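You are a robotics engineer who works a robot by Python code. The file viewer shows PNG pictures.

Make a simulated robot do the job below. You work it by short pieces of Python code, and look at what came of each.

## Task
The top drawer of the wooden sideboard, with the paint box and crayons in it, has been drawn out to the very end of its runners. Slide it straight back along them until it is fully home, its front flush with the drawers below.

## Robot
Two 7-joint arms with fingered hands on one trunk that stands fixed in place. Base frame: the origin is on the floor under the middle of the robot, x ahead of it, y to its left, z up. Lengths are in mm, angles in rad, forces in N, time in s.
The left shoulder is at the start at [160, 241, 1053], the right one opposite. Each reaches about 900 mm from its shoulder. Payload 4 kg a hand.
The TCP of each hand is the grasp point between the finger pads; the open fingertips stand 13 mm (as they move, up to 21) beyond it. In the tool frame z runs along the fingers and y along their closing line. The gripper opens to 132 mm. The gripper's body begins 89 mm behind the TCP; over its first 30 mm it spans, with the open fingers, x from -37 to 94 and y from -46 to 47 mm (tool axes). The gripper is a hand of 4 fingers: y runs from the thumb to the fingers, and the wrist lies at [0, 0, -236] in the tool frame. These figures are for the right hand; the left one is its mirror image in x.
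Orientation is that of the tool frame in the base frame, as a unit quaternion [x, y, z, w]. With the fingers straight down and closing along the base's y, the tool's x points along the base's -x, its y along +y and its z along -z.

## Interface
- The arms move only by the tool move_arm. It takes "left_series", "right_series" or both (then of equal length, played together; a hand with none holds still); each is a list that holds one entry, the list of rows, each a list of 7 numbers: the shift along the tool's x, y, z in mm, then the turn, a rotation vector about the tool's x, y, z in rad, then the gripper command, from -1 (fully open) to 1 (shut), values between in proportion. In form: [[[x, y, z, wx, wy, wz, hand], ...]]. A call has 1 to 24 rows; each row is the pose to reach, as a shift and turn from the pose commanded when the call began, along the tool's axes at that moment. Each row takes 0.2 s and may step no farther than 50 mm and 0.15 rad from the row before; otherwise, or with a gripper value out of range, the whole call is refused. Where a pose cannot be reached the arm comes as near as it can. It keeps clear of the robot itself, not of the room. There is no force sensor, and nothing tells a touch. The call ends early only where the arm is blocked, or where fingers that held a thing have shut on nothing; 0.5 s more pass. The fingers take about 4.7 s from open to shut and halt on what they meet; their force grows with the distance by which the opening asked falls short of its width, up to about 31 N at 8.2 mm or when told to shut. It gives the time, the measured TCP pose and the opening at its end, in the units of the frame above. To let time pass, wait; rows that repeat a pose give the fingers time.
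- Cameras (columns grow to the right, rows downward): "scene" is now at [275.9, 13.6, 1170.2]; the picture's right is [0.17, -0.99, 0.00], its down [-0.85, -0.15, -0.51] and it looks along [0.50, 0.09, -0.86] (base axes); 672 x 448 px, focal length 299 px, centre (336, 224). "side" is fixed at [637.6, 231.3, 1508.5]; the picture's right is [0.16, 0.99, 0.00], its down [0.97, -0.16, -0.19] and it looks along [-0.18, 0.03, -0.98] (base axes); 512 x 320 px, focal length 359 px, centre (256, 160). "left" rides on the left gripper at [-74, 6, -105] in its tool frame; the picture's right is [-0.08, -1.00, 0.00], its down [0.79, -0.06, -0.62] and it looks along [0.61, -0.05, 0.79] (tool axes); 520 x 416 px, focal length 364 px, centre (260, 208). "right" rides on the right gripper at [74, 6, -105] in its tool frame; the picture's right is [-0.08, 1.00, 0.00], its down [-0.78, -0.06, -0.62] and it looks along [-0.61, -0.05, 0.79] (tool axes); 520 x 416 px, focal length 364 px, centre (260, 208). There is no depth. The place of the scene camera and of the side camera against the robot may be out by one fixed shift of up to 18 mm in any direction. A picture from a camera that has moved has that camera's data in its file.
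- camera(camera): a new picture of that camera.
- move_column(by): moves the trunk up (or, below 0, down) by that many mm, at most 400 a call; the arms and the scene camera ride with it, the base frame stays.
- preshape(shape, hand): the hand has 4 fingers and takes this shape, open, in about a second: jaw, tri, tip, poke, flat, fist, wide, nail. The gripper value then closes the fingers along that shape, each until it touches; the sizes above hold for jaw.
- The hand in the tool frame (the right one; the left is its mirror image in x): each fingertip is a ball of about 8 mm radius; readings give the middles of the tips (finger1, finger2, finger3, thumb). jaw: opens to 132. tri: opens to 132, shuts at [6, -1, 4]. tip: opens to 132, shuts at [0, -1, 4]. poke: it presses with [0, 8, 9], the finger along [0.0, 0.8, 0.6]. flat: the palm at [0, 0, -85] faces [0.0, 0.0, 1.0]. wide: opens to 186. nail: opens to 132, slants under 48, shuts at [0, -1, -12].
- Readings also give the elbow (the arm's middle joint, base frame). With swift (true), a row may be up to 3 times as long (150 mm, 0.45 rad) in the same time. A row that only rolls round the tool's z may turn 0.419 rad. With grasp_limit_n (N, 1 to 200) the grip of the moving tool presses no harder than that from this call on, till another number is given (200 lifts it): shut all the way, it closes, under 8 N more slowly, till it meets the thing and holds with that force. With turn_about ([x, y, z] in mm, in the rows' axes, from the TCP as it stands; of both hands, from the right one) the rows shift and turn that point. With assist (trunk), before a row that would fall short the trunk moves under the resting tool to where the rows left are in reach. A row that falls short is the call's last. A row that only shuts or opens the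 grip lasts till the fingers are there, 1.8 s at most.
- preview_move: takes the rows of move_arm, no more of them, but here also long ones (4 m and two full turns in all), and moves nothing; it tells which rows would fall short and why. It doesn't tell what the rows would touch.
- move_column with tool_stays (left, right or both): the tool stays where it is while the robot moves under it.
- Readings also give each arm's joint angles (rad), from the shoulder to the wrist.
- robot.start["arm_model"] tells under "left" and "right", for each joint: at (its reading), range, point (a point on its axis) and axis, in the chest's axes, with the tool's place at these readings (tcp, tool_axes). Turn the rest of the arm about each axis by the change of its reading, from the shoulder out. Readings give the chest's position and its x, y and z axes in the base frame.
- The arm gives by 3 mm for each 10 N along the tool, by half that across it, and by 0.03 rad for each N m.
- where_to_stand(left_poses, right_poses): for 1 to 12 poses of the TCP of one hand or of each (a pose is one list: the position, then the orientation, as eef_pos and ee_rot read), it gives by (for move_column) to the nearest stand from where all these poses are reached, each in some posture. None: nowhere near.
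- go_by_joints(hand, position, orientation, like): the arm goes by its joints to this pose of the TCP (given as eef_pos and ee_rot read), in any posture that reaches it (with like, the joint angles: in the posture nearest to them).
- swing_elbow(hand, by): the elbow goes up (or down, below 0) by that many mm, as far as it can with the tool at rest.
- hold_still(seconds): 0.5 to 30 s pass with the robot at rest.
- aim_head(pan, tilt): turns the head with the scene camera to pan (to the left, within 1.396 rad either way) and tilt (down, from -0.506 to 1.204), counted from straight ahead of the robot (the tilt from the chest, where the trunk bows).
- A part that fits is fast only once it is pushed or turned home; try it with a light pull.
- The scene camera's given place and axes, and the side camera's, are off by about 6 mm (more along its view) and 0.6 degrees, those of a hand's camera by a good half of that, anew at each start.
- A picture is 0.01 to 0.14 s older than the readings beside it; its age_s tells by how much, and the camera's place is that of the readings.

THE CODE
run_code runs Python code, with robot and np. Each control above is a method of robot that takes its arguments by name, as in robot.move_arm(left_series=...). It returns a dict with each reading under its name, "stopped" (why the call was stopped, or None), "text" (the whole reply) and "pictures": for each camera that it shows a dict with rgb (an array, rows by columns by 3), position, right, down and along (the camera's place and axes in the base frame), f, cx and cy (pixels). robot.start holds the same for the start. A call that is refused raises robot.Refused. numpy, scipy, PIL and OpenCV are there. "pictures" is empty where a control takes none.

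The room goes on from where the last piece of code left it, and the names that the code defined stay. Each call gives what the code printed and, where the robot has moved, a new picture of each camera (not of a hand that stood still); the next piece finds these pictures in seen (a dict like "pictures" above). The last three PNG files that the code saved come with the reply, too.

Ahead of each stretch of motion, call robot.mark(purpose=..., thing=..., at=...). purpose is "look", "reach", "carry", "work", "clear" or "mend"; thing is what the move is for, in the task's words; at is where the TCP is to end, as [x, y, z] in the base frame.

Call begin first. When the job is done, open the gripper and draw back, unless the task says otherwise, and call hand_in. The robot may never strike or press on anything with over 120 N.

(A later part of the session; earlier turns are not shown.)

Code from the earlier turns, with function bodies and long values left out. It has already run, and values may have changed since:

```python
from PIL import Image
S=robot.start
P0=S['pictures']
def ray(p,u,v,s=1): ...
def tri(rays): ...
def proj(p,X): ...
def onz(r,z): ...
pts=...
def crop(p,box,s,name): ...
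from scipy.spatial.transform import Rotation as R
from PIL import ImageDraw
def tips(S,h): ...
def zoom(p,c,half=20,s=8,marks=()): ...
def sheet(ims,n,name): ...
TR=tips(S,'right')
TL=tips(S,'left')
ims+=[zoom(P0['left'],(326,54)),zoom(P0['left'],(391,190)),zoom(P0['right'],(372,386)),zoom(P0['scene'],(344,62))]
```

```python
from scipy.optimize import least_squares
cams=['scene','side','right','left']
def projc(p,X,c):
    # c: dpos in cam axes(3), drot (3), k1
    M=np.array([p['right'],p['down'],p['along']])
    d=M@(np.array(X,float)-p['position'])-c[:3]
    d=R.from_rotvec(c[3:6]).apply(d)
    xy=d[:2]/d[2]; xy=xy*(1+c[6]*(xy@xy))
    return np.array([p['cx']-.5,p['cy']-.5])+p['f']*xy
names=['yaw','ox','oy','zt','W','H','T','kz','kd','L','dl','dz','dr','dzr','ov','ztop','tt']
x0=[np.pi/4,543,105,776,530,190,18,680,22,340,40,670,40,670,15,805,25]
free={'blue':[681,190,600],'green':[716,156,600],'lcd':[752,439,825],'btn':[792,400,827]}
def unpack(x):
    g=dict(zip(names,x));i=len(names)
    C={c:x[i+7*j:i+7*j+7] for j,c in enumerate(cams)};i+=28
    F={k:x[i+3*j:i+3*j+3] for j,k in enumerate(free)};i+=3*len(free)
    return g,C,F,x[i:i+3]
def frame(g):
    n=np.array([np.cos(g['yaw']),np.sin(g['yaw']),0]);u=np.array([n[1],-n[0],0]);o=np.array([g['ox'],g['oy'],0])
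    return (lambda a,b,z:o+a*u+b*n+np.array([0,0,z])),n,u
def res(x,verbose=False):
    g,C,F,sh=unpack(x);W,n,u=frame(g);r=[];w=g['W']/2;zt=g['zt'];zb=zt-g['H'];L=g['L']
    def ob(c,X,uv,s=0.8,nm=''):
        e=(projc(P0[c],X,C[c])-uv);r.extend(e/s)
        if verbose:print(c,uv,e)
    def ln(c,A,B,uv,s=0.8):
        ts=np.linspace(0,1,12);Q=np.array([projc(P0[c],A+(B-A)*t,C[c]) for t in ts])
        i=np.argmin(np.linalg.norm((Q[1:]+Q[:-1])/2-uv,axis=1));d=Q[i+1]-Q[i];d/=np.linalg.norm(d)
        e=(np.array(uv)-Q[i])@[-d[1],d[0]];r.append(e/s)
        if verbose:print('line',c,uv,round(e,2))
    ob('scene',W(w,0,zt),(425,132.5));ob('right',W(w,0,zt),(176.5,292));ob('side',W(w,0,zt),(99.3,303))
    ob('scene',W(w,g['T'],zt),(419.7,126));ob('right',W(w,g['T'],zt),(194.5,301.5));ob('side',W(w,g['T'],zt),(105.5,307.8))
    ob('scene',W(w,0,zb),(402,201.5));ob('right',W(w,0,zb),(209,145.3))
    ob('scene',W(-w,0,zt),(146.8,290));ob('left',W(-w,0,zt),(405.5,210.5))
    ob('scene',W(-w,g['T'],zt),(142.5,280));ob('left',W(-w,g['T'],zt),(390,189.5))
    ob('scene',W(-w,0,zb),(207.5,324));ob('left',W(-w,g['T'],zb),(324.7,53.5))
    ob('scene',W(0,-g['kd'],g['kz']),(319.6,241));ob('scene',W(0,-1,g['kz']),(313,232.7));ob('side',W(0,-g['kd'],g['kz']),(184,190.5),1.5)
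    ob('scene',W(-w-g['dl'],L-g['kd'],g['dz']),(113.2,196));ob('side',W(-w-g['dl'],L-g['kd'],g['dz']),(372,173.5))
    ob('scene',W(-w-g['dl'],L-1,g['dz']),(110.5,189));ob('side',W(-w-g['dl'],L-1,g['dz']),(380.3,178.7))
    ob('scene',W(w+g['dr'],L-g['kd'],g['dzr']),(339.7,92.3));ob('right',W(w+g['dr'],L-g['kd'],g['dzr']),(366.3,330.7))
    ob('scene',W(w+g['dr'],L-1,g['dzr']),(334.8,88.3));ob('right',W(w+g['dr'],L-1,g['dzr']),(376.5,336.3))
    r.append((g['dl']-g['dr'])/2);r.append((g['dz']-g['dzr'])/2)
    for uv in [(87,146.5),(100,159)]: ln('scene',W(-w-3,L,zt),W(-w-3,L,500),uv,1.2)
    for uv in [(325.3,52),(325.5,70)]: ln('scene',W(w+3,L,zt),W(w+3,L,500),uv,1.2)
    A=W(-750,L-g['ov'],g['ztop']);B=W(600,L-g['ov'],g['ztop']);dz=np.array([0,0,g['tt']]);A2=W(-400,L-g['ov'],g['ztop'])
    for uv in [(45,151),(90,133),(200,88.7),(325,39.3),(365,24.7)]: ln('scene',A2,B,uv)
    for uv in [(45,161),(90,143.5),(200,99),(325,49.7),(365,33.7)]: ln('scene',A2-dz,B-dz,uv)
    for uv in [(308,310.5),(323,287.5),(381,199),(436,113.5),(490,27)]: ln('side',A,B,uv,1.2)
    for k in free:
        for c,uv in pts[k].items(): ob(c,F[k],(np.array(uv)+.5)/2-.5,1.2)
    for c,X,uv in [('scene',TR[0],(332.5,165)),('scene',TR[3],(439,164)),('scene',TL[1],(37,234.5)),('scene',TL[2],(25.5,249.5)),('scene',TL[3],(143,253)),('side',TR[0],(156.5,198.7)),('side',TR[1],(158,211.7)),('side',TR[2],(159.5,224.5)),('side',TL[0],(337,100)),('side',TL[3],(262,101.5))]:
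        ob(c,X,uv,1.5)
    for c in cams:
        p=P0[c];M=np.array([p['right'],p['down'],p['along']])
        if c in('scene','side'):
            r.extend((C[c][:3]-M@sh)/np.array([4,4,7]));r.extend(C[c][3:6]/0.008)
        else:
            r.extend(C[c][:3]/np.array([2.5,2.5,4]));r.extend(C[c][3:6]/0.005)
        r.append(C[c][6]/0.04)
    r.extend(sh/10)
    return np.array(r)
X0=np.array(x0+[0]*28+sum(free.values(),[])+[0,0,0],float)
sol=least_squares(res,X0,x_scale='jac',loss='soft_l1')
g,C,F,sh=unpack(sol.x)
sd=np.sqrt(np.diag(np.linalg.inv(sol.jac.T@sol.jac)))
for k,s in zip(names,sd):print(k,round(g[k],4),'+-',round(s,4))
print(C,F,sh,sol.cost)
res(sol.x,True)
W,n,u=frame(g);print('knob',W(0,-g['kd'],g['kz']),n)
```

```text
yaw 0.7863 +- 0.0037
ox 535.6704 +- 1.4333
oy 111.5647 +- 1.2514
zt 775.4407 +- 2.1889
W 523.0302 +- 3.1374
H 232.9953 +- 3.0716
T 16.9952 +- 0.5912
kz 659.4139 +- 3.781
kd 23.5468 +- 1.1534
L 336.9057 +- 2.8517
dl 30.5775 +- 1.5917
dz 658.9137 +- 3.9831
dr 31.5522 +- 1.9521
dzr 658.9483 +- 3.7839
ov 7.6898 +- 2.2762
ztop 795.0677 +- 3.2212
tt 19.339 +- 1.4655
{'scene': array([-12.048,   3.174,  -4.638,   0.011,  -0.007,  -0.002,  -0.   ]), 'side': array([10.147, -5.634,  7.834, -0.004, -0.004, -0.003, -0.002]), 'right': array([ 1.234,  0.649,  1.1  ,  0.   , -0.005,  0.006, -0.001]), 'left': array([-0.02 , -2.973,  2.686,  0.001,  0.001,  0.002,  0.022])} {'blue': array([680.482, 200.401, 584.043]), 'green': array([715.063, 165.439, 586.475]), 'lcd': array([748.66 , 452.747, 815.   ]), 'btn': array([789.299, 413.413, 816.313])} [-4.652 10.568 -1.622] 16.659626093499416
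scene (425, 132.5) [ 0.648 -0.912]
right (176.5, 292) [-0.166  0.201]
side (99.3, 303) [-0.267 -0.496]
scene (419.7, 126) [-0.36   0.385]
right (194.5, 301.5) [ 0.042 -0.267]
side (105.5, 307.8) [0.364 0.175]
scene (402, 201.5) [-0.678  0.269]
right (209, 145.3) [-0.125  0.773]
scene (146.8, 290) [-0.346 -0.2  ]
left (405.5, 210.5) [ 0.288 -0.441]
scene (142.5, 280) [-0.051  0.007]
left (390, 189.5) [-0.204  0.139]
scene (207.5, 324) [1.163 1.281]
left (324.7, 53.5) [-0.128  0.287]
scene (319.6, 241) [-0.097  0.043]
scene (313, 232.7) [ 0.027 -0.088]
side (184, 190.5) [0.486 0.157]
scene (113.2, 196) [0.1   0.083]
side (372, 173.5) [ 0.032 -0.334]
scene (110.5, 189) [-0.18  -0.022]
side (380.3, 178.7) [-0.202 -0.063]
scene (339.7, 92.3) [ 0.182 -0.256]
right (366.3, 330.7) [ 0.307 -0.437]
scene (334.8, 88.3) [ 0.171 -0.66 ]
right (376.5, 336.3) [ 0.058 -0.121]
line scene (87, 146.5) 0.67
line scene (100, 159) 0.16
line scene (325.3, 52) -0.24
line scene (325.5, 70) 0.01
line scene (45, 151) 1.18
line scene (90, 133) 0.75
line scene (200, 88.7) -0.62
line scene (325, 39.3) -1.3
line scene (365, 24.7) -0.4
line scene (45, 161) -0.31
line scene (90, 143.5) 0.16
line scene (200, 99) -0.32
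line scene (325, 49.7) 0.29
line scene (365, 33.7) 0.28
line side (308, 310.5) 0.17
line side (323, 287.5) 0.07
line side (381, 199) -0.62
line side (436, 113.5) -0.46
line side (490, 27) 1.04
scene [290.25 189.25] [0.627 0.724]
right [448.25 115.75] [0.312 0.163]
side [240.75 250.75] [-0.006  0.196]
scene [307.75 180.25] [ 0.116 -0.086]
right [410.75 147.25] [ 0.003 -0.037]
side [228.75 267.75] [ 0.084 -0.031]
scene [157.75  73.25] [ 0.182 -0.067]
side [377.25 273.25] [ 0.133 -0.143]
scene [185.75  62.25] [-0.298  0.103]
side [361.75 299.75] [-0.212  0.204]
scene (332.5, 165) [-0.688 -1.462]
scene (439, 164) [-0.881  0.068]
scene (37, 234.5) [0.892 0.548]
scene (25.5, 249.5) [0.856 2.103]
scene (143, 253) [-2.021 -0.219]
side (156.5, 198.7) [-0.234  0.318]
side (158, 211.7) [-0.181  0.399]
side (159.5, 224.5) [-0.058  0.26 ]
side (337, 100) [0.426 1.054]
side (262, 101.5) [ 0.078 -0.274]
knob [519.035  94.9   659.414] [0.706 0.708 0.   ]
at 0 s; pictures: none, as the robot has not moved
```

```python
Z=np.array([0,0,1.])
def ori(phi,mode,hand):
    z=n*np.cos(phi)-Z*np.sin(phi); up=n*np.sin(phi)+Z*np.cos(phi)
    if mode=='palm': y=up;x=np.cross(y,z)
    else: x=-up;y=np.cross(z,x)
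    return R.from_matrix(np.array([x,y,z]).T)
def rows(p0,R0,poses,grip):
    out=[]
    for i,(p,Rr) in enumerate(poses):
        gi=grip[i] if hasattr(grip,'__len__') else grip
        out.append([*map(float,R0.inv().apply(np.array(p)-p0)),*map(float,(R0.inv()*Rr).as_rotvec()),float(gi)])
    return out
def fc(X): 
    d=np.array(X)-W(0,0,0);return np.array([d@u,d@n,d[2]])
print('L',fc(S['left_eef_pos']),'R',fc(S['right_eef_pos']),[fc(t) for t in TR],fc(P0['right']['position']))
for hand in ['left','right']:
    p0=np.array(S[hand+'_eef_pos']);R0=R.from_quat(S[hand+'_ee_rot'])
    for mode in ['palm','side']:
        for ph in [25,35,45,55]:
            Rt=ori(np.radians(ph),mode,hand)
            ps=[(W(-200 if hand=='left' else 80,-70 if hand=='left' else -100,840),R0),(W(0,-50,715),Rt),(W(0,150,715),Rt),(W(0,325,715),Rt)]
            r=robot.preview_move(**{hand+'_series':[rows(p0,R0,ps,1)]})
            w=robot.where_to_stand(**{hand+'_poses':[[*map(float,p),*map(float,Rr.as_quat())] for p,Rr in ps[1:]]})
            print(hand,mode,ph,r['text'],'|',w['text'])
```

```text
L [-290.483   81.828  819.9  ] R [105.382 -50.463 852.6  ] [array([ 36.47 , -14.694, 847.7  ]), array([ 53.243,   2.333, 848.   ]), array([ 69.238,  18.583, 847.5  ]), array([ 158.156, -103.612,  849.1  ])] [  49.688 -100.831  956.6  ]
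left palm 25 left hand would fall short: row 1, 2, 3, 4 (row 1: joint 1, 4 at its end (1 is at the shoulder); short by 176.0 mm and 0.0 rad; another posture of the arm reaches the last pose; with assist the robot looks for a place from which the rows are in reach)
left fingertips at the last pose, as now bent (base frame): [[807.0, 350.0, 782.0], [790.0, 366.0, 782.0], [774.0, 382.0, 782.0], [745.0, 321.0, 647.0]] | by: 0.0
left palm 35 left hand would fall short: row 1, 2, 3, 4 (row 1: joint 1, 4 at its end (1 is at the shoulder); short by 176.0 mm and 0.0 rad; another posture of the arm reaches the last pose; with assist the robot looks for a place from which the rows are in reach)
left fingertips at the last pose, as now bent (base frame): [[814.0, 357.0, 775.0], [798.0, 374.0, 775.0], [782.0, 390.0, 775.0], [737.0, 312.0, 653.0]] | by: 100.0
left palm 45 left hand would fall short: row 1, 2, 3, 4 (row 1: joint 1, 4 at its end (1 is at the shoulder); short by 176.0 mm and 0.0 rad; another posture of the arm reaches the last pose; with assist the robot looks for a place from which the rows are in reach)
left fingertips at the last pose, as now bent (base frame): [[821.0, 364.0, 766.0], [805.0, 380.0, 766.0], [788.0, 396.0, 766.0], [729.0, 305.0, 661.0]] | by: 100.0
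left palm 55 left hand would fall short: row 1, 2, 3, 4 (row 1: joint 1, 4 at its end (1 is at the shoulder); short by 176.0 mm and 0.0 rad; another posture of the arm reaches the last pose; with assist the robot looks for a place from which the rows are in reach)
left fingertips at the last pose, as now bent (base frame): [[826.0, 369.0, 756.0], [810.0, 386.0, 756.0], [794.0, 402.0, 756.0], [723.0, 298.0, 670.0]] | by: None
left side 25 left hand would fall short: row 1, 2, 3, 4 (row 1: joint 1, 4 at its end (1 is at the shoulder); short by 176.0 mm and 0.0 rad; another posture of the arm reaches the last pose; with assist the robot looks for a place from which the rows are in reach)
left fingertips at the last pose, as now bent (base frame): [[723.0, 403.0, 736.0], [716.0, 396.0, 715.0], [709.0, 389.0, 694.0], [822.0, 290.0, 716.0]] | by: 100.0
left side 35 left hand would fall short: row 1, 2, 3, 4 (row 1: joint 1, 4 at its end (1 is at the shoulder); short by 176.0 mm and 0.0 rad; another posture of the arm reaches the last pose; with assist the robot looks for a place from which the rows are in reach)
left fingertips at the last pose, as now bent (base frame): [[725.0, 405.0, 733.0], [716.0, 396.0, 714.0], [707.0, 387.0, 695.0], [821.0, 289.0, 715.0]] | by: 100.0
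left side 45 left hand would fall short: row 1, 2, 3, 4 (row 1: joint 1, 4 at its end (1 is at the shoulder); short by 176.0 mm and 0.0 rad; another posture of the arm reaches the last pose; with assist the robot looks for a place from which the rows are in reach)
left fingertips at the last pose, as now bent (base frame): [[727.0, 407.0, 730.0], [715.0, 396.0, 714.0], [704.0, 384.0, 697.0], [821.0, 289.0, 715.0]] | by: 100.0
left side 55 left hand would fall short: row 1, 2, 3, 4 (row 1: joint 1, 4 at its end (1 is at the shoulder); short by 176.0 mm and 0.0 rad; another posture of the arm reaches the last pose; with assist the robot looks for a place from which the rows are in reach)
left fingertips at the last pose, as now bent (base frame): [[728.0, 408.0, 726.0], [715.0, 395.0, 713.0], [702.0, 382.0, 700.0], [821.0, 289.0, 714.0]] | by: 0.0
right palm 25 right hand would fall short: row 4 (row 4: the arm would meet the robot's body; short by 120.0 mm and 0.0 rad; no clear posture reaches the last pose from here; with assist the robot looks for a place from which the rows are in reach)
right fingertips at the last pose, as now bent (base frame): [[775.0, 383.0, 779.0], [791.0, 366.0, 779.0], [807.0, 350.0, 779.0], [746.0, 321.0, 644.0]] | by: None
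right palm 35 right hand would fall short: row 4 (row 4: the arm would meet the robot's body; short by 142.0 mm and 0.0 rad; no clear posture reaches the last pose from here; with assist the robot looks for a place from which the rows are in reach)
right fingertips at the last pose, as now bent (base frame): [[782.0, 390.0, 772.0], [799.0, 374.0, 772.0], [815.0, 358.0, 772.0], [738.0, 313.0, 650.0]] | by: None
right palm 45 right hand would fall short: row 4 (row 4: the arm would meet the robot's body; short by 87.0 mm and 0.0 rad; no clear posture reaches the last pose from here; with assist the robot looks for a place from which the rows are in reach)
right fingertips at the last pose, as now bent (base frame): [[789.0, 397.0, 763.0], [805.0, 381.0, 763.0], [822.0, 364.0, 763.0], [730.0, 306.0, 658.0]] | by: None
right palm 55 right hand would fall short: row 4 (row 4: the arm would meet the robot's body; short by 120.0 mm and 0.0 rad; no clear posture reaches the last pose from here; with assist the robot looks for a place from which the rows are in reach)
right fingertips at the last pose, as now bent (base frame): [[794.0, 402.0, 752.0], [811.0, 386.0, 752.0], [827.0, 370.0, 752.0], [724.0, 299.0, 668.0]] | by: None
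right side 25 right hand would fall short: row 2, 3, 4 (row 2: joint 5 at its end (1 is at the shoulder); short by 45.0 mm and 0.401 rad; no clear posture reaches the last pose from here; with assist the robot looks for a place from which the rows are in reach)
right fingertips at the last pose, as now bent (base frame): [[710.0, 390.0, 691.0], [717.0, 397.0, 712.0], [723.0, 403.0, 733.0], [821.0, 291.0, 712.0]] | by: None
right side 35 right hand would fall short: row 2, 3, 4 (row 2: joint 5 at its end (1 is at the shoulder); short by 25.0 mm and 0.209 rad; no clear posture reaches the last pose from here; with assist the robot looks for a place from which the rows are in reach)
right fingertips at the last pose, as now bent (base frame): [[707.0, 387.0, 692.0], [716.0, 396.0, 711.0], [726.0, 406.0, 730.0], [821.0, 290.0, 712.0]] | by: None
right side 45 right hand would fall short: row 4 (row 4: the arm would meet the robot's body; short by 87.0 mm and 0.0 rad; no clear posture reaches the last pose from here; with assist the robot looks for a place from which the rows are in reach)
right fingertips at the last pose, as now bent (base frame): [[704.0, 384.0, 694.0], [716.0, 396.0, 711.0], [727.0, 407.0, 727.0], [821.0, 290.0, 711.0]] | by: None
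right side 55 right hand would fall short: row 4 (row 4: the arm would meet the robot's body; short by 120.0 mm and 0.0 rad; no clear posture reaches the last pose from here; with assist the robot looks for a place from which the rows are in reach)
right fingertips at the last pose, as now bent (base frame): [[702.0, 382.0, 697.0], [715.0, 395.0, 710.0], [729.0, 409.0, 723.0], [820.0, 290.0, 711.0]] | by: None
at 0 s; pictures: scene, side
```

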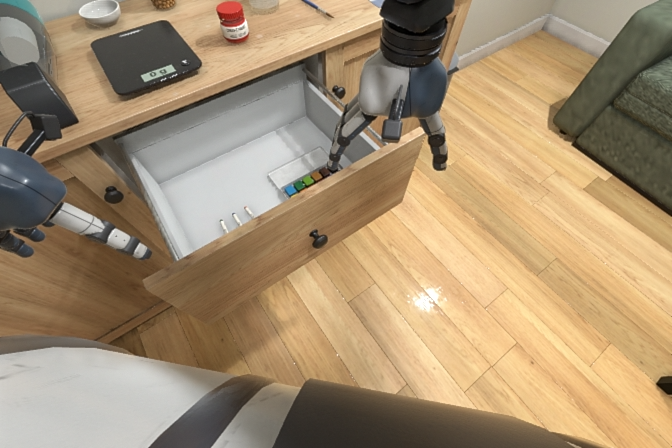

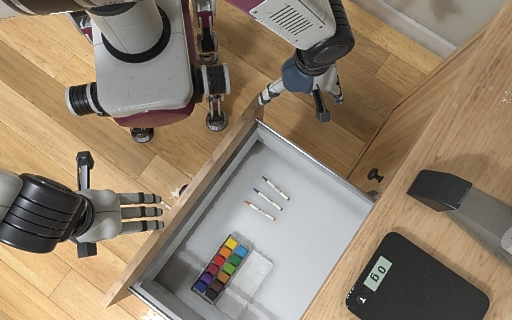

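```python
AM=S['arm_model']
def fk(hand,q,St=S):
    m=AM[hand];Rc=np.eye(3);tc=np.zeros(3);J=[];A=[]
    for i in range(7):
        a=np.array(m['axis'][i]);a/=np.linalg.norm(a);p=np.array(m['point'][i])
        J.append(Rc@p+tc);A.append(Rc@a)
        th=q[i]-m['at'][i];K=np.array([[0,-a[2],a[1]],[a[2],0,-a[0]],[-a[1],a[0],0]])
        Ri=np.eye(3)+np.sin(th)*K+(1-np.cos(th))*K@K
        tc=Rc@(p-Ri@p)+tc;Rc=Rc@Ri
    Cm=np.array(St['chest axes']).T;c=np.array(St['chest position'])
    return Cm@(Rc@np.array(m['tcp'])+tc)+c, Cm@Rc@np.array(m['tool_axes']).T, np.array(J)@Cm.T+c, np.array(A)@Cm.T
qL=np.array(AM['left']['at']);qR=np.array(AM['right']['at'])
print(fk('left',qL)[:3]);print(fk('right',qR)[:3])
def ik(hand,p,Rt,q0,St=S,it=60,center=0.05):
    lo,hi=np.array(AM[hand]['range']).T;q=q0.copy();Rm=Rt.as_matrix()
    for k in range(it):
        t,M,J,A=fk(hand,q,St)
        e=np.r_[(p-t)/300,R.from_matrix(Rm@M.T).as_rotvec()]
        Jm=np.vstack([np.cross(A,t-J).T/300,A.T])
        Ji=Jm.T@np.linalg.inv(Jm@Jm.T+1e-3*np.eye(6))
        dq=Ji@e
        if k<it-8:
            gr=np.exp(-(q-lo)/0.25)-np.exp(-(hi-q)/0.25)
            dq+=(np.eye(7)-np.linalg.pinv(Jm)@Jm)@gr*center
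        q=np.clip(q+np.clip(dq,-.2,.2),lo,hi)
    t,M,J,A=fk(hand,q,St)
    return q,np.linalg.norm(p-t),np.linalg.norm(R.from_matrix(Rm@M.T).as_rotvec()),J
def ori2(phi,psi,roll):
    return R.from_rotvec(Z*np.radians(psi))*ori(np.radians(phi),'palm','left')*R.from_rotvec(Z*np.radians(roll))
for phi,psi,roll in [(45,0,0),(45,-20,0),(45,-20,-30),(35,-25,-45),(45,-20,-60),(55,0,0),(55,-20,-30),(30,-30,-60),(45,0,-90),(35,-20,-90)]:
    Rt=ori2(phi,psi,roll);q=qL.copy();print((phi,psi,roll),'n in tool',Rt.inv().apply(n),'turn',(R.from_quat(S['left_ee_rot']).inv()*Rt).magnitude())
    for b in [-50,100,220,325]:
        q,e1,e2,J=ik('left',W(0,b,720),Rt,q,center=0.15)
        print('  ',b,q.round(2),round(e1,1),round(e2,3),'elbow',J[3].round(),'wrist',J[5].round())
```

```text
(array([385.993, 374.254, 821.817]), array([[-1.   ,  0.   , -0.001],
       [ 0.   ,  1.   , -0.001],
       [ 0.001, -0.001, -1.   ]]), array([[ 158.322,  170.404, 1053.698],
       [ 158.308,  241.404, 1053.698],
       [ 217.28 ,  219.318, 1135.157],
       [ 375.82 ,  187.454, 1315.399],
       [ 397.737,  255.458, 1237.271],
       [ 386.275,  374.555, 1058.176],
       [ 386.205,  374.455, 1003.157]]))
(array([573.712,   1.096, 852.275]), array([[-1.   , -0.001,  0.   ],
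       [-0.001,  1.   ,  0.   ],
       [-0.   ,  0.   , -1.   ]]), array([[ 158.39 , -169.996, 1053.698],
       [ 158.404, -240.996, 1053.698],
       [ 230.727, -233.88 , 1126.689],
       [ 415.14 , -198.238, 1279.423],
       [ 481.66 , -131.323, 1231.443],
       [ 573.638,    1.097, 1088.583],
       [ 573.701,    1.097, 1033.611]]))
(45, 0, 0) n in tool [-0.     0.707  0.707] turn 1.0979531440836725
   -50 [ 2.2  -0.14  0.89  2.04  1.28  1.64 -0.14] 0.0 0.0 elbow [ 493.  171. 1096.] wrist [382. -42. 887.]
   100 [ 2.27  0.18  0.74  1.99  1.07  1.46 -0.41] 0.0 0.0 elbow [ 494.  283. 1118.] wrist [488.  64. 887.]
   220 [ 2.26  0.39  0.71  1.81  0.95  1.3  -0.7 ] 0.0 0.0 elbow [ 479.  355. 1111.] wrist [573. 149. 887.]
   325 [ 2.21  0.5   0.74  1.54  0.93  1.13 -0.97] 0.0 0.0 elbow [ 467.  390. 1090.] wrist [647. 223. 887.]
(45, -20, 0) n in tool [0.342 0.664 0.664] turn 1.3564979753096944
   -50 [ 2.97 -0.4   0.43  2.32  2.86 -0.3  -1.45] 70.8 0.86 elbow [ 361.   96. 1291.] wrist [422.  74. 979.]
   100 [ 2.64 -0.4  -0.12  2.25  2.86 -0.6  -2.02] 36.4 0.394 elbow [ 433.  111. 1215.] wrist [467. 209. 914.]
   220 [ 2.4  -0.4  -0.47  2.01  2.86 -0.5  -1.97] 103.6 0.206 elbow [ 467.  120. 1148.] wrist [524. 287. 884.]
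   325 [ 2.3  -0.4  -0.6   1.68  2.84 -0.38 -1.93] 24.5 0.049 elbow [ 475.  123. 1121.] wrist [611. 290. 886.]
(45, -20, -30) n in tool [-0.036  0.746  0.664] turn 0.9881168384001104
   -50 [ 2.97 -0.4   0.43  2.32  2.86 -0.3  -0.92] 70.7 0.86 elbow [ 361.   96. 1291.] wrist [422.  74. 979.]
   100 [ 2.64 -0.4  -0.12  2.25  2.86 -0.6  -1.5 ] 36.3 0.394 elbow [ 433.  111. 1215.] wrist [467. 209. 915.]
   220 [ 2.4  -0.4  -0.47  2.01  2.86 -0.5  -1.44] 103.5 0.206 elbow [ 467.  120. 1148.] wrist [524. 287. 884.]
   325 [ 2.3  -0.4  -0.6   1.68  2.84 -0.38 -1.41] 24.1 0.048 elbow [ 475.  123. 1121.] wrist [611. 289. 886.]
(35, -25, -45) n in tool [-0.069  0.666  0.742] turn 1.051134011703201
   -50 [ 1.52  0.3   1.29  2.38  2.86 -2.01 -3.  ] 117.4 0.787 elbow [451. 316. 887.] wrist [304.  34. 892.]
   100 [ 1.89  0.64  1.03  2.35  2.86 -1.75 -3.  ] 129.3 0.67 elbow [ 445.  424. 1000.] wrist [394. 135. 879.]
   220 [ 2.22  0.64  0.67  2.17  2.86 -1.36 -3.  ] 142.1 0.603 elbow [ 443.  432. 1089.] wrist [469. 202. 870.]
   325 [ 2.16 -0.4  -0.74  1.78  2.86 -0.65 -1.25] 78.8 0.163 elbow [ 482.  126. 1079.] wrist [566. 336. 855.]
(45, -20, -60) n in tool [-0.404  0.628  0.664] turn 0.7943378080346621
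   -50 [ 2.97 -0.4   0.43  2.32  2.86 -0.3  -0.4 ] 70.7 0.86 elbow [ 361.   96. 1291.] wrist [422.  74. 979.]
   100 [ 2.64 -0.4  -0.12  2.25  2.86 -0.6  -0.97] 36.4 0.394 elbow [ 433.  111. 1215.] wrist [467. 209. 915.]
   220 [ 2.4  -0.4  -0.47  2.01  2.86 -0.5  -0.92] 103.5 0.206 elbow [ 467.  120. 1148.] wrist [524. 287. 884.]
   325 [ 2.3  -0.4  -0.6   1.68  2.84 -0.38 -0.88] 24.0 0.048 elbow [ 475.  123. 1121.] wrist [611. 289. 886.]
(55, 0, 0) n in tool [-0.     0.819  0.574] turn 0.9866273371861866
   -50 [ 2.25 -0.02  0.93  2.09  1.29  1.49 -0.22] 0.0 0.0 elbow [ 496.  209. 1115.] wrist [405. -20. 914.]
   100 [ 2.28  0.31  0.81  2.    1.13  1.34 -0.56] 0.0 0.0 elbow [ 485.  326. 1122.] wrist [511.  86. 914.]
   220 [ 2.26  0.5   0.8   1.78  1.07  1.21 -0.89] 0.0 0.0 elbow [ 466.  387. 1108.] wrist [595. 171. 914.]
   325 [ 2.19  0.57  0.84  1.47  1.11  1.08 -1.21] 0.0 0.0 elbow [ 458.  409. 1087.] wrist [669. 246. 914.]
(55, -20, -30) n in tool [-0.089  0.838  0.539] turn 0.85958549127131
   -50 [ 2.97 -0.4   0.36  2.29  2.86 -0.26 -1.02] 54.2 0.634 elbow [ 362.   97. 1291.] wrist [438.  86. 982.]
   100 [ 2.67 -0.4  -0.13  2.16  2.86 -0.38 -1.38] 48.5 0.288 elbow [ 428.  111. 1224.] wrist [498. 204. 928.]
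   220 [ 2.53 -0.4  -0.32  1.9   2.84 -0.27 -1.48] 26.9 0.089 elbow [ 451.  116. 1185.] wrist [569. 235. 914.]
   325 [ 2.43 -0.23 -0.39  1.59  2.35 -0.16 -1.19] 0.0 0.0 elbow [ 478.  173. 1163.] wrist [642. 284. 914.]
(30, -30, -60) n in tool [-0.125  0.65   0.75 ] turn 1.0806241003524637
   -50 [ 1.45  0.29  1.23  2.31  2.86 -2.01 -3.  ] 72.3 0.455 elbow [437. 314. 865.] wrist [298.  28. 853.]
   100 [ 1.71  0.67  1.12  2.27  2.86 -1.75 -3.  ] 71.4 0.381 elbow [428. 432. 956.] wrist [399. 135. 845.]
   220 [ 1.97  0.79  0.91  2.09  2.86 -1.37 -3.  ] 86.2 0.368 elbow [ 416.  469. 1024.] wrist [479. 214. 844.]
   325 [ 2.17  0.73  0.64  1.83  2.86 -1.05 -2.96] 83.2 0.408 elbow [ 427.  457. 1072.] wrist [552. 281. 837.]
(45, 0, -90) n in tool [-0.707 -0.     0.707] turn 1.0999271325743063
   -50 [ 2.21 -0.14  0.89  2.04  1.28  1.63  1.44] 0.0 0.0 elbow [ 492.  169. 1098.] wrist [382. -42. 887.]
   100 [2.27 0.18 0.74 1.99 1.07 1.46 1.16] 0.0 0.0 elbow [ 494.  283. 1118.] wrist [488.  64. 887.]
   220 [2.26 0.39 0.71 1.81 0.95 1.3  0.87] 0.0 0.0 elbow [ 479.  355. 1111.] wrist [573. 149. 887.]
   325 [2.21 0.51 0.74 1.54 0.93 1.14 0.6 ] 0.0 0.0 elbow [ 467.  390. 1090.] wrist [647. 223. 887.]
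(35, -20, -90) n in tool [-0.539  0.342  0.77 ] turn 1.0517000264128373
   -50 [ 1.06  0.25  1.64  2.21  2.78 -2.01 -3.  ] 60.8 0.272 elbow [356. 298. 777.] wrist [320.  -7. 862.]
   100 [ 1.14  0.6   1.83  2.17  2.86 -1.88 -3.  ] 31.2 0.197 elbow [357. 411. 829.] wrist [428. 102. 857.]
   220 [ 1.21  0.78  1.93  2.03  2.86 -1.56 -3.  ] 69.4 0.332 elbow [348. 463. 871.] wrist [505. 186. 860.]
   325 [ 1.37  0.87  1.85  1.81  2.86 -1.28 -3.  ] 98.6 0.421 elbow [358. 485. 914.] wrist [571. 254. 862.]
at 0 s; pictures: none, as the robot has not moved
```

```python
Rt=ori2(50,0,0)
q1,e1,e2,J=ik('left',W(0,-70,800),Rt,np.array([2.25,-0.02,0.93,2.09,1.29,1.49,-0.22]),center=0.1);print(q1,e1,e2)
for s in np.linspace(0,1,13):
    q=qL+(q1-qL)*s;t,M,J,A=fk('left',q)
    print(round(s,2),fc(t).round(),'z',M[:,2],'y',M[:,1],'wrist',J[5].round(),'el',J[3].round())
pL=np.array(S['left_eef_pos']);RL=R.from_quat(S['left_ee_rot']);pR=np.array(S['right_eef_pos']);RR=R.from_quat(S['right_ee_rot'])
for ph in [40,45,50,55,60]:
  for b in [-70,-30,50,150,330]:
    w=robot.where_to_stand(left_poses=[[*map(float,W(0,b,725)),*map(float,ori2(ph,0,0).as_quat())]],right_poses=[[560,-250,880,0,1,0,0]])
    print(ph,b,w['text'],end=' | ')
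  print()
```

```text
[ 2.401 -0.068  1.07   2.147  1.476  1.612 -0.212] 1.6140428288623166e-13 3.999741541187061e-16
0.0 [-292.   80.  822.] z [-0.001 -0.001 -1.   ] y [ 0.     1.    -0.001] wrist [ 386.  375. 1058.] el [ 376.  187. 1315.]
0.08 [-283.   88.  795.] z [-0.045  0.099 -0.994] y [0.12  0.988 0.093] wrist [ 408.  350. 1030.] el [ 390.  188. 1303.]
0.17 [-269.   92.  771.] z [-0.057  0.191 -0.98 ] y [0.238 0.956 0.173] wrist [ 424.  322. 1002.] el [ 403.  188. 1291.]
0.25 [-248.   93.  749.] z [-0.04   0.271 -0.962] y [0.347 0.906 0.241] wrist [435. 288. 976.] el [ 415.  188. 1278.]
0.33 [-222.   89.  731.] z [-0.001  0.335 -0.942] y [0.44  0.846 0.301] wrist [441. 252. 954.] el [ 425.  188. 1265.]
0.42 [-192.   79.  717.] z [ 0.055  0.382 -0.922] y [0.514 0.781 0.354] wrist [442. 213. 935.] el [ 435.  188. 1252.]
0.5 [-160.   64.  708.] z [ 0.12   0.414 -0.903] y [0.566 0.718 0.404] wrist [439. 172. 921.] el [ 444.  188. 1239.]
0.58 [-127.   44.  706.] z [ 0.189  0.431 -0.882] y [0.599 0.661 0.452] wrist [432. 131. 914.] el [ 451.  187. 1227.]
0.67 [-95.  21. 710.] z [ 0.257  0.439 -0.861] y [0.613 0.615 0.497] wrist [423.  90. 914.] el [ 458.  187. 1214.]
0.75 [-65.  -4. 722.] z [ 0.32   0.442 -0.838] y [0.611 0.58  0.539] wrist [411.  51. 920.] el [ 464.  188. 1202.]
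0.83 [-39. -28. 742.] z [ 0.375  0.443 -0.814] y [0.597 0.557 0.578] wrist [400.  14. 934.] el [ 470.  189. 1191.]
0.92 [-17. -51. 768.] z [ 0.42   0.447 -0.79 ] y [0.572 0.545 0.613] wrist [388. -18. 954.] el [ 475.  190. 1179.]
1.0 [ -0. -70. 800.] z [ 0.454  0.455 -0.766] y [0.541 0.542 0.643] wrist [379. -46. 981.] el [ 479.  191. 1168.]
40 -70 by: 0.0 | 40 -30 by: 0.0 | 40 50 by: 0.0 | 40 150 by: 100.0 | 40 330 by: 0.0 | 
45 -70 by: 100.0 | 45 -30 by: None | 45 50 by: 0.0 | 45 150 by: 100.0 | 45 330 by: 0.0 | 
50 -70 by: 100.0 | 50 -30 by: 0.0 | 50 50 by: 0.0 | 50 150 by: 0.0 | 50 330 by: 0.0 | 
55 -70 by: None | 55 -30 by: 100.0 | 55 50 by: 0.0 | 55 150 by: 0.0 | 55 330 by: 0.0 | 
60 -70 by: 100.0 | 60 -30 by: 100.0 | 60 50 by: 0.0 | 60 150 by: 0.0 | 60 330 by: 0.0 |
at 0 s; pictures: scene, side
```

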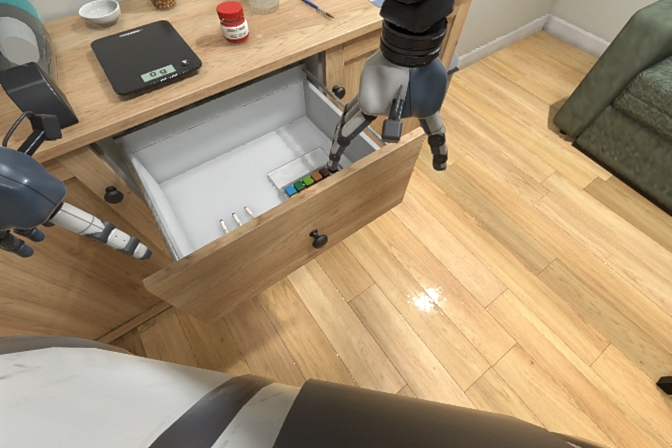

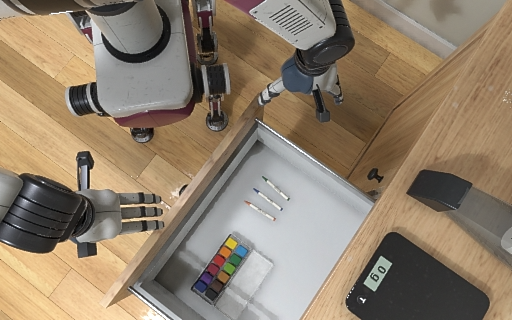

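```python
from scipy.special import comb
def bez(Pc,s):
    Pc=np.array(Pc,float);m=len(Pc)-1
    return sum(comb(m,i)*s**i*(1-s)**(m-i)*Pc[i] for i in range(m+1))
lo,hi=np.array(AM['left']['range']).T
Rt=ori2(48,0,0);pre=W(0,-50,722)
qe,*_=ik('left',pre,Rt,np.array([2.25,-0.02,0.93,2.09,1.29,1.49,-0.22]),center=0.1);print(qe)
ss=np.linspace(0,1,25)
def pathres(x):
    Q=[qL,*x.reshape(4,7)];r=[];qs=np.array([bez(Q,s) for s in ss]);T=[];Rs=[]
    for s,q in zip(ss,qs):
        t,M,J,A=fk('left',q);T.append(t);Rs.append(M)
        op=75-65*min(1,s)
        for pt in ([23,op,5],[-23,op,5],[0,-op,4]):
            a,b,z=fc(t+M@np.array(pt))
            d=np.hypot(max(-b,0),max(z-776,0)) if (b<0 or z>776) else -min(b,776-z)
            need=np.interp(s,[0,.15,.8,1],[38,55,55,38])
            r.append(max(0,need-d)*0.1)
        r.extend(np.maximum(0,q-(hi-0.15*min(1,s*4)))*3);r.extend(np.maximum(0,lo+0.15-q)*3)
    T=np.array(T)
    r.extend(np.diff(qs,axis=0).ravel()*2);r.extend(np.diff(T,axis=0).ravel()/80)
    r.extend((np.diff(np.array(Rs),axis=0)).ravel()*3)
    r.extend((T[-1]-pre)/2);r.extend(R.from_matrix(Rs[-1]@Rt.as_matrix().T).as_rotvec()*100)
    return np.array(r)
xi=np.array([qL+(qe-qL)*k/4 for k in (1,2,3,4)]);xi[:3,0]+=[.15,.3,.3]
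so=least_squares(pathres,xi.ravel(),max_nfev=40)
Q=[qL,*so.x.reshape(4,7)]
for s in ss:
    q=bez(Q,s);t,M,J,A=fk('left',q)
    print(round(s,2),fc(t).round(),q.round(2),(RL.inv()*R.from_matrix(M)).as_rotvec().round(2),'wrist',J[5].round(),'el',J[3].round())
```

```text
[ 2.207 -0.094  0.918  2.06   1.275  1.613 -0.165]
0.0 [-292.   80.  822.] [ 2.96 -0.22 -0.72  2.51  1.19 -0.59 -0.09] [-0. -0.  0.] wrist [ 386.  375. 1058.] el [ 376.  187. 1315.]
0.04 [-260.  111.  826.] [ 2.94 -0.25 -0.7   2.42  1.22 -0.64 -0.05] [-0.   -0.06  0.01] wrist [ 416.  374. 1062.] el [ 380.  175. 1309.]
0.08 [-230.  139.  831.] [ 2.92 -0.27 -0.67  2.34  1.25 -0.66 -0.02] [-0.01 -0.12  0.04] wrist [ 444.  370. 1066.] el [ 384.  168. 1304.]
0.12 [-199.  166.  835.] [ 2.91 -0.28 -0.64  2.26  1.28 -0.64  0.  ] [-0.03 -0.18  0.07] wrist [ 471.  365. 1068.] el [ 386.  165. 1300.]
0.17 [-169.  190.  838.] [ 2.91 -0.27 -0.59  2.19  1.31 -0.61  0.01] [-0.05 -0.23  0.11] wrist [ 496.  357. 1068.] el [ 389.  165. 1298.]
0.21 [-139.  210.  841.] [ 2.9  -0.26 -0.54  2.13  1.33 -0.55  0.  ] [-0.08 -0.29  0.14] wrist [ 518.  346. 1067.] el [ 390.  168. 1297.]
0.25 [-110.  227.  843.] [ 2.9  -0.24 -0.48  2.07  1.36 -0.47 -0.01] [-0.11 -0.35  0.18] wrist [ 537.  333. 1064.] el [ 392.  172. 1297.]
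0.29 [-81. 239. 845.] [ 2.9  -0.22 -0.4   2.02  1.38 -0.37 -0.03] [-0.14 -0.4   0.21] wrist [ 554.  317. 1061.] el [ 393.  178. 1298.]
0.33 [-54. 246. 846.] [ 2.9  -0.2  -0.32  1.98  1.4  -0.26 -0.05] [-0.17 -0.45  0.23] wrist [ 567.  297. 1056.] el [ 394.  184. 1298.]
0.38 [-27. 246. 847.] [ 2.91 -0.17 -0.23  1.96  1.43 -0.14 -0.07] [-0.2  -0.49  0.24] wrist [ 577.  273. 1052.] el [ 395.  190. 1299.]
0.42 [ -3. 240. 847.] [ 2.91 -0.14 -0.13  1.94  1.45 -0.01 -0.09] [-0.24 -0.51  0.25] wrist [ 583.  246. 1048.] el [ 395.  196. 1300.]
0.46 [ 19. 226. 848.] [ 2.91 -0.12 -0.02  1.93  1.47  0.12 -0.12] [-0.27 -0.53  0.26] wrist [ 584.  216. 1044.] el [ 396.  201. 1300.]
0.5 [ 38. 206. 848.] [ 2.91 -0.1   0.1   1.93  1.49  0.26 -0.14] [-0.3  -0.54  0.27] wrist [ 581.  183. 1042.] el [ 396.  205. 1300.]
0.54 [ 52. 180. 849.] [ 2.9  -0.08  0.21  1.94  1.51  0.41 -0.16] [-0.33 -0.54  0.29] wrist [ 573.  149. 1041.] el [ 397.  208. 1300.]
0.58 [ 63. 150. 850.] [ 2.89 -0.07  0.33  1.95  1.53  0.54 -0.17] [-0.36 -0.53  0.31] wrist [ 560.  115. 1041.] el [ 398.  209. 1299.]
0.62 [ 69. 117. 851.] [ 2.88 -0.06  0.45  1.97  1.55  0.68 -0.18] [-0.39 -0.51  0.34] wrist [ 543.   82. 1041.] el [ 401.  208. 1297.]
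0.67 [ 71.  83. 851.] [ 2.86 -0.06  0.56  1.99  1.56  0.81 -0.19] [-0.42 -0.49  0.38] wrist [ 522.   52. 1041.] el [ 403.  206. 1293.]
0.71 [ 68.  50. 850.] [ 2.84 -0.06  0.66  2.02  1.57  0.93 -0.19] [-0.45 -0.47  0.43] wrist [ 498.   25. 1040.] el [ 408.  202. 1288.]
0.75 [ 62.  20. 848.] [ 2.81 -0.07  0.75  2.05  1.57  1.03 -0.19] [-0.49 -0.45  0.48] wrist [ 474.    3. 1036.] el [ 413.  196. 1281.]
0.79 [ 55.  -6. 842.] [ 2.77 -0.09  0.83  2.07  1.57  1.13 -0.19] [-0.52 -0.42  0.54] wrist [ 451.  -15. 1029.] el [ 420.  188. 1272.]
0.83 [ 45. -28. 832.] [ 2.73 -0.12  0.88  2.09  1.56  1.2  -0.17] [-0.56 -0.4   0.59] wrist [ 430.  -28. 1017.] el [ 427.  178. 1259.]
0.88 [ 36. -44. 816.] [ 2.67 -0.15  0.9   2.1   1.55  1.26 -0.16] [-0.59 -0.38  0.64] wrist [413. -37. 999.] el [ 436.  166. 1243.]
0.92 [ 25. -54. 793.] [ 2.6  -0.19  0.89  2.1   1.52  1.29 -0.14] [-0.62 -0.35  0.68] wrist [400. -42. 974.] el [ 445.  152. 1222.]
0.96 [ 14. -56. 761.] [ 2.53 -0.24  0.84  2.09  1.49  1.31 -0.12] [-0.66 -0.32  0.72] wrist [392. -42. 941.] el [ 454.  137. 1196.]
1.0 [  0. -50. 722.] [ 2.44 -0.3   0.75  2.06  1.44  1.29 -0.1 ] [-0.7  -0.29  0.75] wrist [389. -36. 898.] el [ 461.  120. 1165.]
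at 0 s; pictures: none, as the robot has not moved
```

```python
def smooth(s): s=np.clip(s,0,1);return s*s*(3-2*s)
def arc(Pc,N,ease=lambda s:0.5*smooth(s)+0.5*s):
    ts=np.linspace(0,1,400);Pp=np.array([bez(Pc,t) for t in ts]);d=np.r_[0,np.cumsum(np.linalg.norm(np.diff(Pp,axis=0),axis=1))]
    f=[ease((i+1)/N) for i in range(N)]
    return [bez(Pc,np.interp(x*d[-1],d,ts)) for x in f],f
def plan(Pc,Rt,N=24,o0=0.0,o1=0.85,Rend=(560,-270,870),r1=0.6):
    ps,f=arc([pL]+[W(*c) for c in Pc],N)
    dv=(RL.inv()*Rt).as_rotvec()
    Lp=[(p,RL*R.from_rotvec(dv*np.clip((x-o0)/(o1-o0),0,1))) for p,x in zip(ps,f)]
    Rp=[(pR+(np.array(Rend)-pR)*smooth((i+1)/N/r1),RR) for i in range(N)]
    return Lp,Rp
def sim(Lp,q=None,show=True):
    q=qL.copy() if q is None else q
    for p,Rr in Lp:
        q,e1,e2,J=ik('left',p,Rr,q,it=14,center=0.01)
        if show:print(fc(p).round(),q.round(2),round(e1,1),round(e2,3),J[5].round(),J[3].round())
for Pc in [[(-220,110,850),(-60,10,880),(0,-95,850),(0,-55,722)],[(-200,130,850),(-30,60,880),(10,-100,860),(0,-55,722)]]:
  for o in [(0,.85),(0.2,.9),(0,0.6)]:
    Lp,Rp=plan(Pc,Rt,o0=o[0],o1=o[1])
    r=robot.preview_move(left_series=[rows(pL,RL,Lp,1)],right_series=[rows(pR,RR,Rp,-1)])
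    print(Pc,o,r['text'])
Lp,Rp=plan([(-220,110,850),(-60,10,880),(0,-95,850),(0,-55,722)],Rt);sim(Lp)
print(r.keys())
```

```text
[(-220, 110, 850), (-60, 10, 880), (0, -95, 850), (0, -55, 722)] (0, 0.85) left hand would fall short: row 2, 3, 4, 5, 6, 7, 8, 9, 10, 11, 12, 13, 14, 15, 16, 17, 18, 19, 20, 21, 22, 23, 24 (row 2: the arm would meet the robot's body; short by 7.0 mm and 0.017 rad; the last pose is in reach with the trunk moved by -50.0 mm; with assist the robot looks for a place from which the rows are in reach)
left fingertips at the last pose, as now bent (base frame): [[554.0, 97.0, 769.0], [538.0, 113.0, 769.0], [521.0, 129.0, 769.0], [459.0, 34.0, 669.0]]
right fingertips at the last pose, as now bent (base frame): [[538.0, -197.0, 864.0], [561.0, -197.0, 864.0], [584.0, -197.0, 864.0], [561.0, -346.0, 865.0]]
[(-220, 110, 850), (-60, 10, 880), (0, -95, 850), (0, -55, 722)] (0.2, 0.9) left hand would fall short: row 3, 4, 5, 6, 7, 8, 9, 10, 11, 12, 13, 14, 15, 16, 17, 18, 19, 20, 21, 22, 23, 24 (row 3: the arm would meet the robot's body; short by 12.0 mm and 0.0 rad; the last pose is in reach with the trunk moved by -50.0 mm; with assist the robot looks for a place from which the rows are in reach)
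left fingertips at the last pose, as now bent (base frame): [[554.0, 97.0, 769.0], [538.0, 113.0, 769.0], [521.0, 129.0, 769.0], [459.0, 34.0, 669.0]]
right fingertips at the last pose, as now bent (base frame): [[538.0, -197.0, 864.0], [561.0, -197.0, 864.0], [584.0, -197.0, 864.0], [561.0, -346.0, 865.0]]
[(-220, 110, 850), (-60, 10, 880), (0, -95, 850), (0, -55, 722)] (0, 0.6) left hand would fall short: row 2, 3, 4, 5, 6, 7, 8, 9, 10, 11, 12, 13, 14, 15, 16, 17, 18, 19, 20, 21, 22, 23, 24 (row 2: the arm would meet the robot's body; short by 9.0 mm and 0.035 rad; the last pose is in reach with the trunk moved by -50.0 mm; with assist the robot looks for a place from which the rows are in reach)
left fingertips at the last pose, as now bent (base frame): [[554.0, 97.0, 769.0], [538.0, 113.0, 769.0], [521.0, 129.0, 769.0], [459.0, 34.0, 669.0]]
right fingertips at the last pose, as now bent (base frame): [[538.0, -197.0, 864.0], [561.0, -197.0, 864.0], [584.0, -197.0, 864.0], [561.0, -346.0, 865.0]]
[(-200, 130, 850), (-30, 60, 880), (10, -100, 860), (0, -55, 722)] (0, 0.85) left hand would fall short: row 2, 3, 4, 5, 6, 7, 8, 9, 10, 11, 12, 13, 14, 15, 16, 17, 18, 19, 20, 21, 22, 23, 24 (row 2: the arm would meet the robot's body; short by 4.0 mm and 0.017 rad; the last pose is in reach with the trunk moved by -50.0 mm; with assist the robot looks for a place from which the rows are in reach)
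left fingertips at the last pose, as now bent (base frame): [[554.0, 97.0, 769.0], [538.0, 113.0, 769.0], [521.0, 129.0, 769.0], [459.0, 34.0, 669.0]]
right fingertips at the last pose, as now bent (base frame): [[538.0, -197.0, 864.0], [561.0, -197.0, 864.0], [584.0, -197.0, 864.0], [561.0, -346.0, 865.0]]
[(-200, 130, 850), (-30, 60, 880), (10, -100, 860), (0, -55, 722)] (0.2, 0.9) left hand would fall short: row 3, 4, 5, 6, 7, 8, 9, 10, 11, 12, 13, 14, 15, 16, 17, 18, 19, 20, 21, 22, 23, 24 (row 3: the arm would meet the robot's body; short by 6.0 mm and 0.0 rad; the last pose is in reach with the trunk moved by -50.0 mm; with assist the robot looks for a place from which the rows are in reach)
left fingertips at the last pose, as now bent (base frame): [[554.0, 97.0, 769.0], [538.0, 113.0, 769.0], [521.0, 129.0, 769.0], [459.0, 34.0, 669.0]]
right fingertips at the last pose, as now bent (base frame): [[538.0, -197.0, 864.0], [561.0, -197.0, 864.0], [584.0, -197.0, 864.0], [561.0, -346.0, 865.0]]
[(-200, 130, 850), (-30, 60, 880), (10, -100, 860), (0, -55, 722)] (0, 0.6) left hand would fall short: row 2, 3, 4, 5, 6, 7, 8, 9, 10, 11, 12, 13, 14, 15, 16, 17, 18, 19, 20, 21, 22, 23, 24 (row 2: the arm would meet the robot's body; short by 6.0 mm and 0.017 rad; the last pose is in reach with the trunk moved by -50.0 mm; with assist the robot looks for a place from which the rows are in reach)
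left fingertips at the last pose, as now bent (base frame): [[554.0, 97.0, 769.0], [538.0, 113.0, 769.0], [521.0, 129.0, 769.0], [459.0, 34.0, 669.0]]
right fingertips at the last pose, as now bent (base frame): [[538.0, -197.0, 864.0], [561.0, -197.0, 864.0], [584.0, -197.0, 864.0], [561.0, -346.0, 865.0]]
[-282.   84.  823.] [ 2.96 -0.25 -0.7   2.5   1.2  -0.6  -0.07] 0.0 0.0 [ 395.  366. 1060.] [ 375.  174. 1313.]
[-271.   86.  827.] [ 2.97 -0.3  -0.67  2.5   1.21 -0.6  -0.05] 0.0 0.0 [ 401.  354. 1064.] [ 371.  156. 1311.]
[-258.   86.  832.] [ 2.97 -0.38 -0.65  2.5   1.23 -0.62 -0.04] 1.1 0.003 [ 408.  339. 1067.] [ 367.  132. 1305.]
[-243.   84.  836.] [ 2.97 -0.4  -0.59  2.5   1.23 -0.6  -0.  ] 15.8 0.047 [ 412.  325. 1060.] [ 366.  123. 1302.]
[-227.   80.  840.] [ 2.97 -0.4  -0.5   2.51  1.2  -0.55  0.07] 39.4 0.116 [ 415.  307. 1047.] [ 367.  121. 1300.]
[-210.   75.  844.] [ 2.97 -0.4  -0.39  2.51  1.14 -0.49  0.17] 64.8 0.189 [ 417.  286. 1033.] [ 367.  118. 1298.]
[-193.   68.  847.] [ 2.97 -0.4  -0.27  2.51  1.03 -0.41  0.32] 88.7 0.258 [ 418.  260. 1018.] [ 367.  115. 1297.]
[-175.   59.  850.] [ 2.97 -0.4  -0.13  2.51  0.86 -0.34  0.54] 112.3 0.327 [ 416.  230. 1004.] [ 367.  111. 1295.]
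[-157.   49.  852.] [ 2.97 -0.4   0.01  2.51  0.59 -0.3   0.85] 135.2 0.398 [410. 199. 992.] [ 366.  107. 1293.]
[-138.   38.  853.] [ 2.97 -0.4   0.15  2.51  0.26 -0.29  1.23] 157.1 0.47 [400. 167. 982.] [ 365.  103. 1292.]
[-120.   27.  853.] [ 2.97 -0.37  0.3   2.51 -0.16 -0.33  1.69] 172.2 0.521 [388. 137. 978.] [ 366.  109. 1295.]
[-102.   14.  852.] [ 2.97 -0.25  0.44  2.48 -0.76 -0.43  2.31] 147.0 0.432 [388. 112. 989.] [ 372.  143. 1306.]
[-85.   1. 850.] [ 2.97  0.    0.63  2.4  -1.31 -0.81  2.82] 38.7 0.103 [ 408.   84. 1035.] [ 378.  224. 1319.]
[-68. -12. 845.] [ 2.97 -0.    0.73  2.36 -1.37 -0.95  2.88] 1.7 0.005 [ 406.   57. 1048.] [ 376.  220. 1320.]
[-52. -26. 839.] [ 2.94 -0.08  0.78  2.32 -1.38 -0.99  2.9 ] 0.0 0.0 [ 400.   32. 1038.] [ 382.  194. 1311.]
[-38. -38. 830.] [ 2.9  -0.15  0.81  2.28 -1.39 -1.03  2.92] 0.0 0.0 [ 393.    9. 1023.] [ 388.  167. 1299.]
[-26. -48. 818.] [ 2.85 -0.23  0.83  2.24 -1.41 -1.06  2.94] 0.0 0.0 [ 387.  -11. 1006.] [ 394.  142. 1285.]
[-16. -56. 804.] [ 2.81 -0.3   0.83  2.2  -1.44 -1.09  2.96] 0.0 0.0 [381. -26. 986.] [ 399.  120. 1268.]
[ -9. -61. 788.] [ 2.76 -0.36  0.82  2.16 -1.47 -1.12  2.98] 0.0 0.0 [376. -37. 965.] [ 404.  101. 1250.]
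[ -5. -63. 772.] [ 2.7  -0.39  0.79  2.13 -1.51 -1.13  3.  ] 0.0 0.001 [376. -42. 947.] [ 411.   92. 1234.]
[ -2. -62. 757.] [ 2.65 -0.4   0.77  2.11 -1.54 -1.14  3.  ] 0.0 0.021 [378. -43. 932.] [ 419.   89. 1219.]
[ -1. -60. 743.] [ 2.6  -0.4   0.75  2.09 -1.58 -1.16  3.  ] 0.0 0.038 [381. -43. 919.] [ 429.   90. 1204.]
[ -0. -58. 731.] [ 2.54 -0.39  0.73  2.07 -1.61 -1.18  3.  ] 0.0 0.051 [383. -41. 907.] [ 438.   93. 1190.]
[ -0. -55. 722.] [ 2.49 -0.36  0.73  2.06 -1.66 -1.22  3.  ] 0.0 0.058 [385. -39. 898.] [ 448.  101. 1176.]
dict_keys(['stopped', 'text', 'left hand would fall short', 'left fingertips at the last pose, as now bent (base frame)', 'right fingertips at the last pose, as now bent (base frame)', 'pictures'])
at 0 s; pictures: scene, side
```

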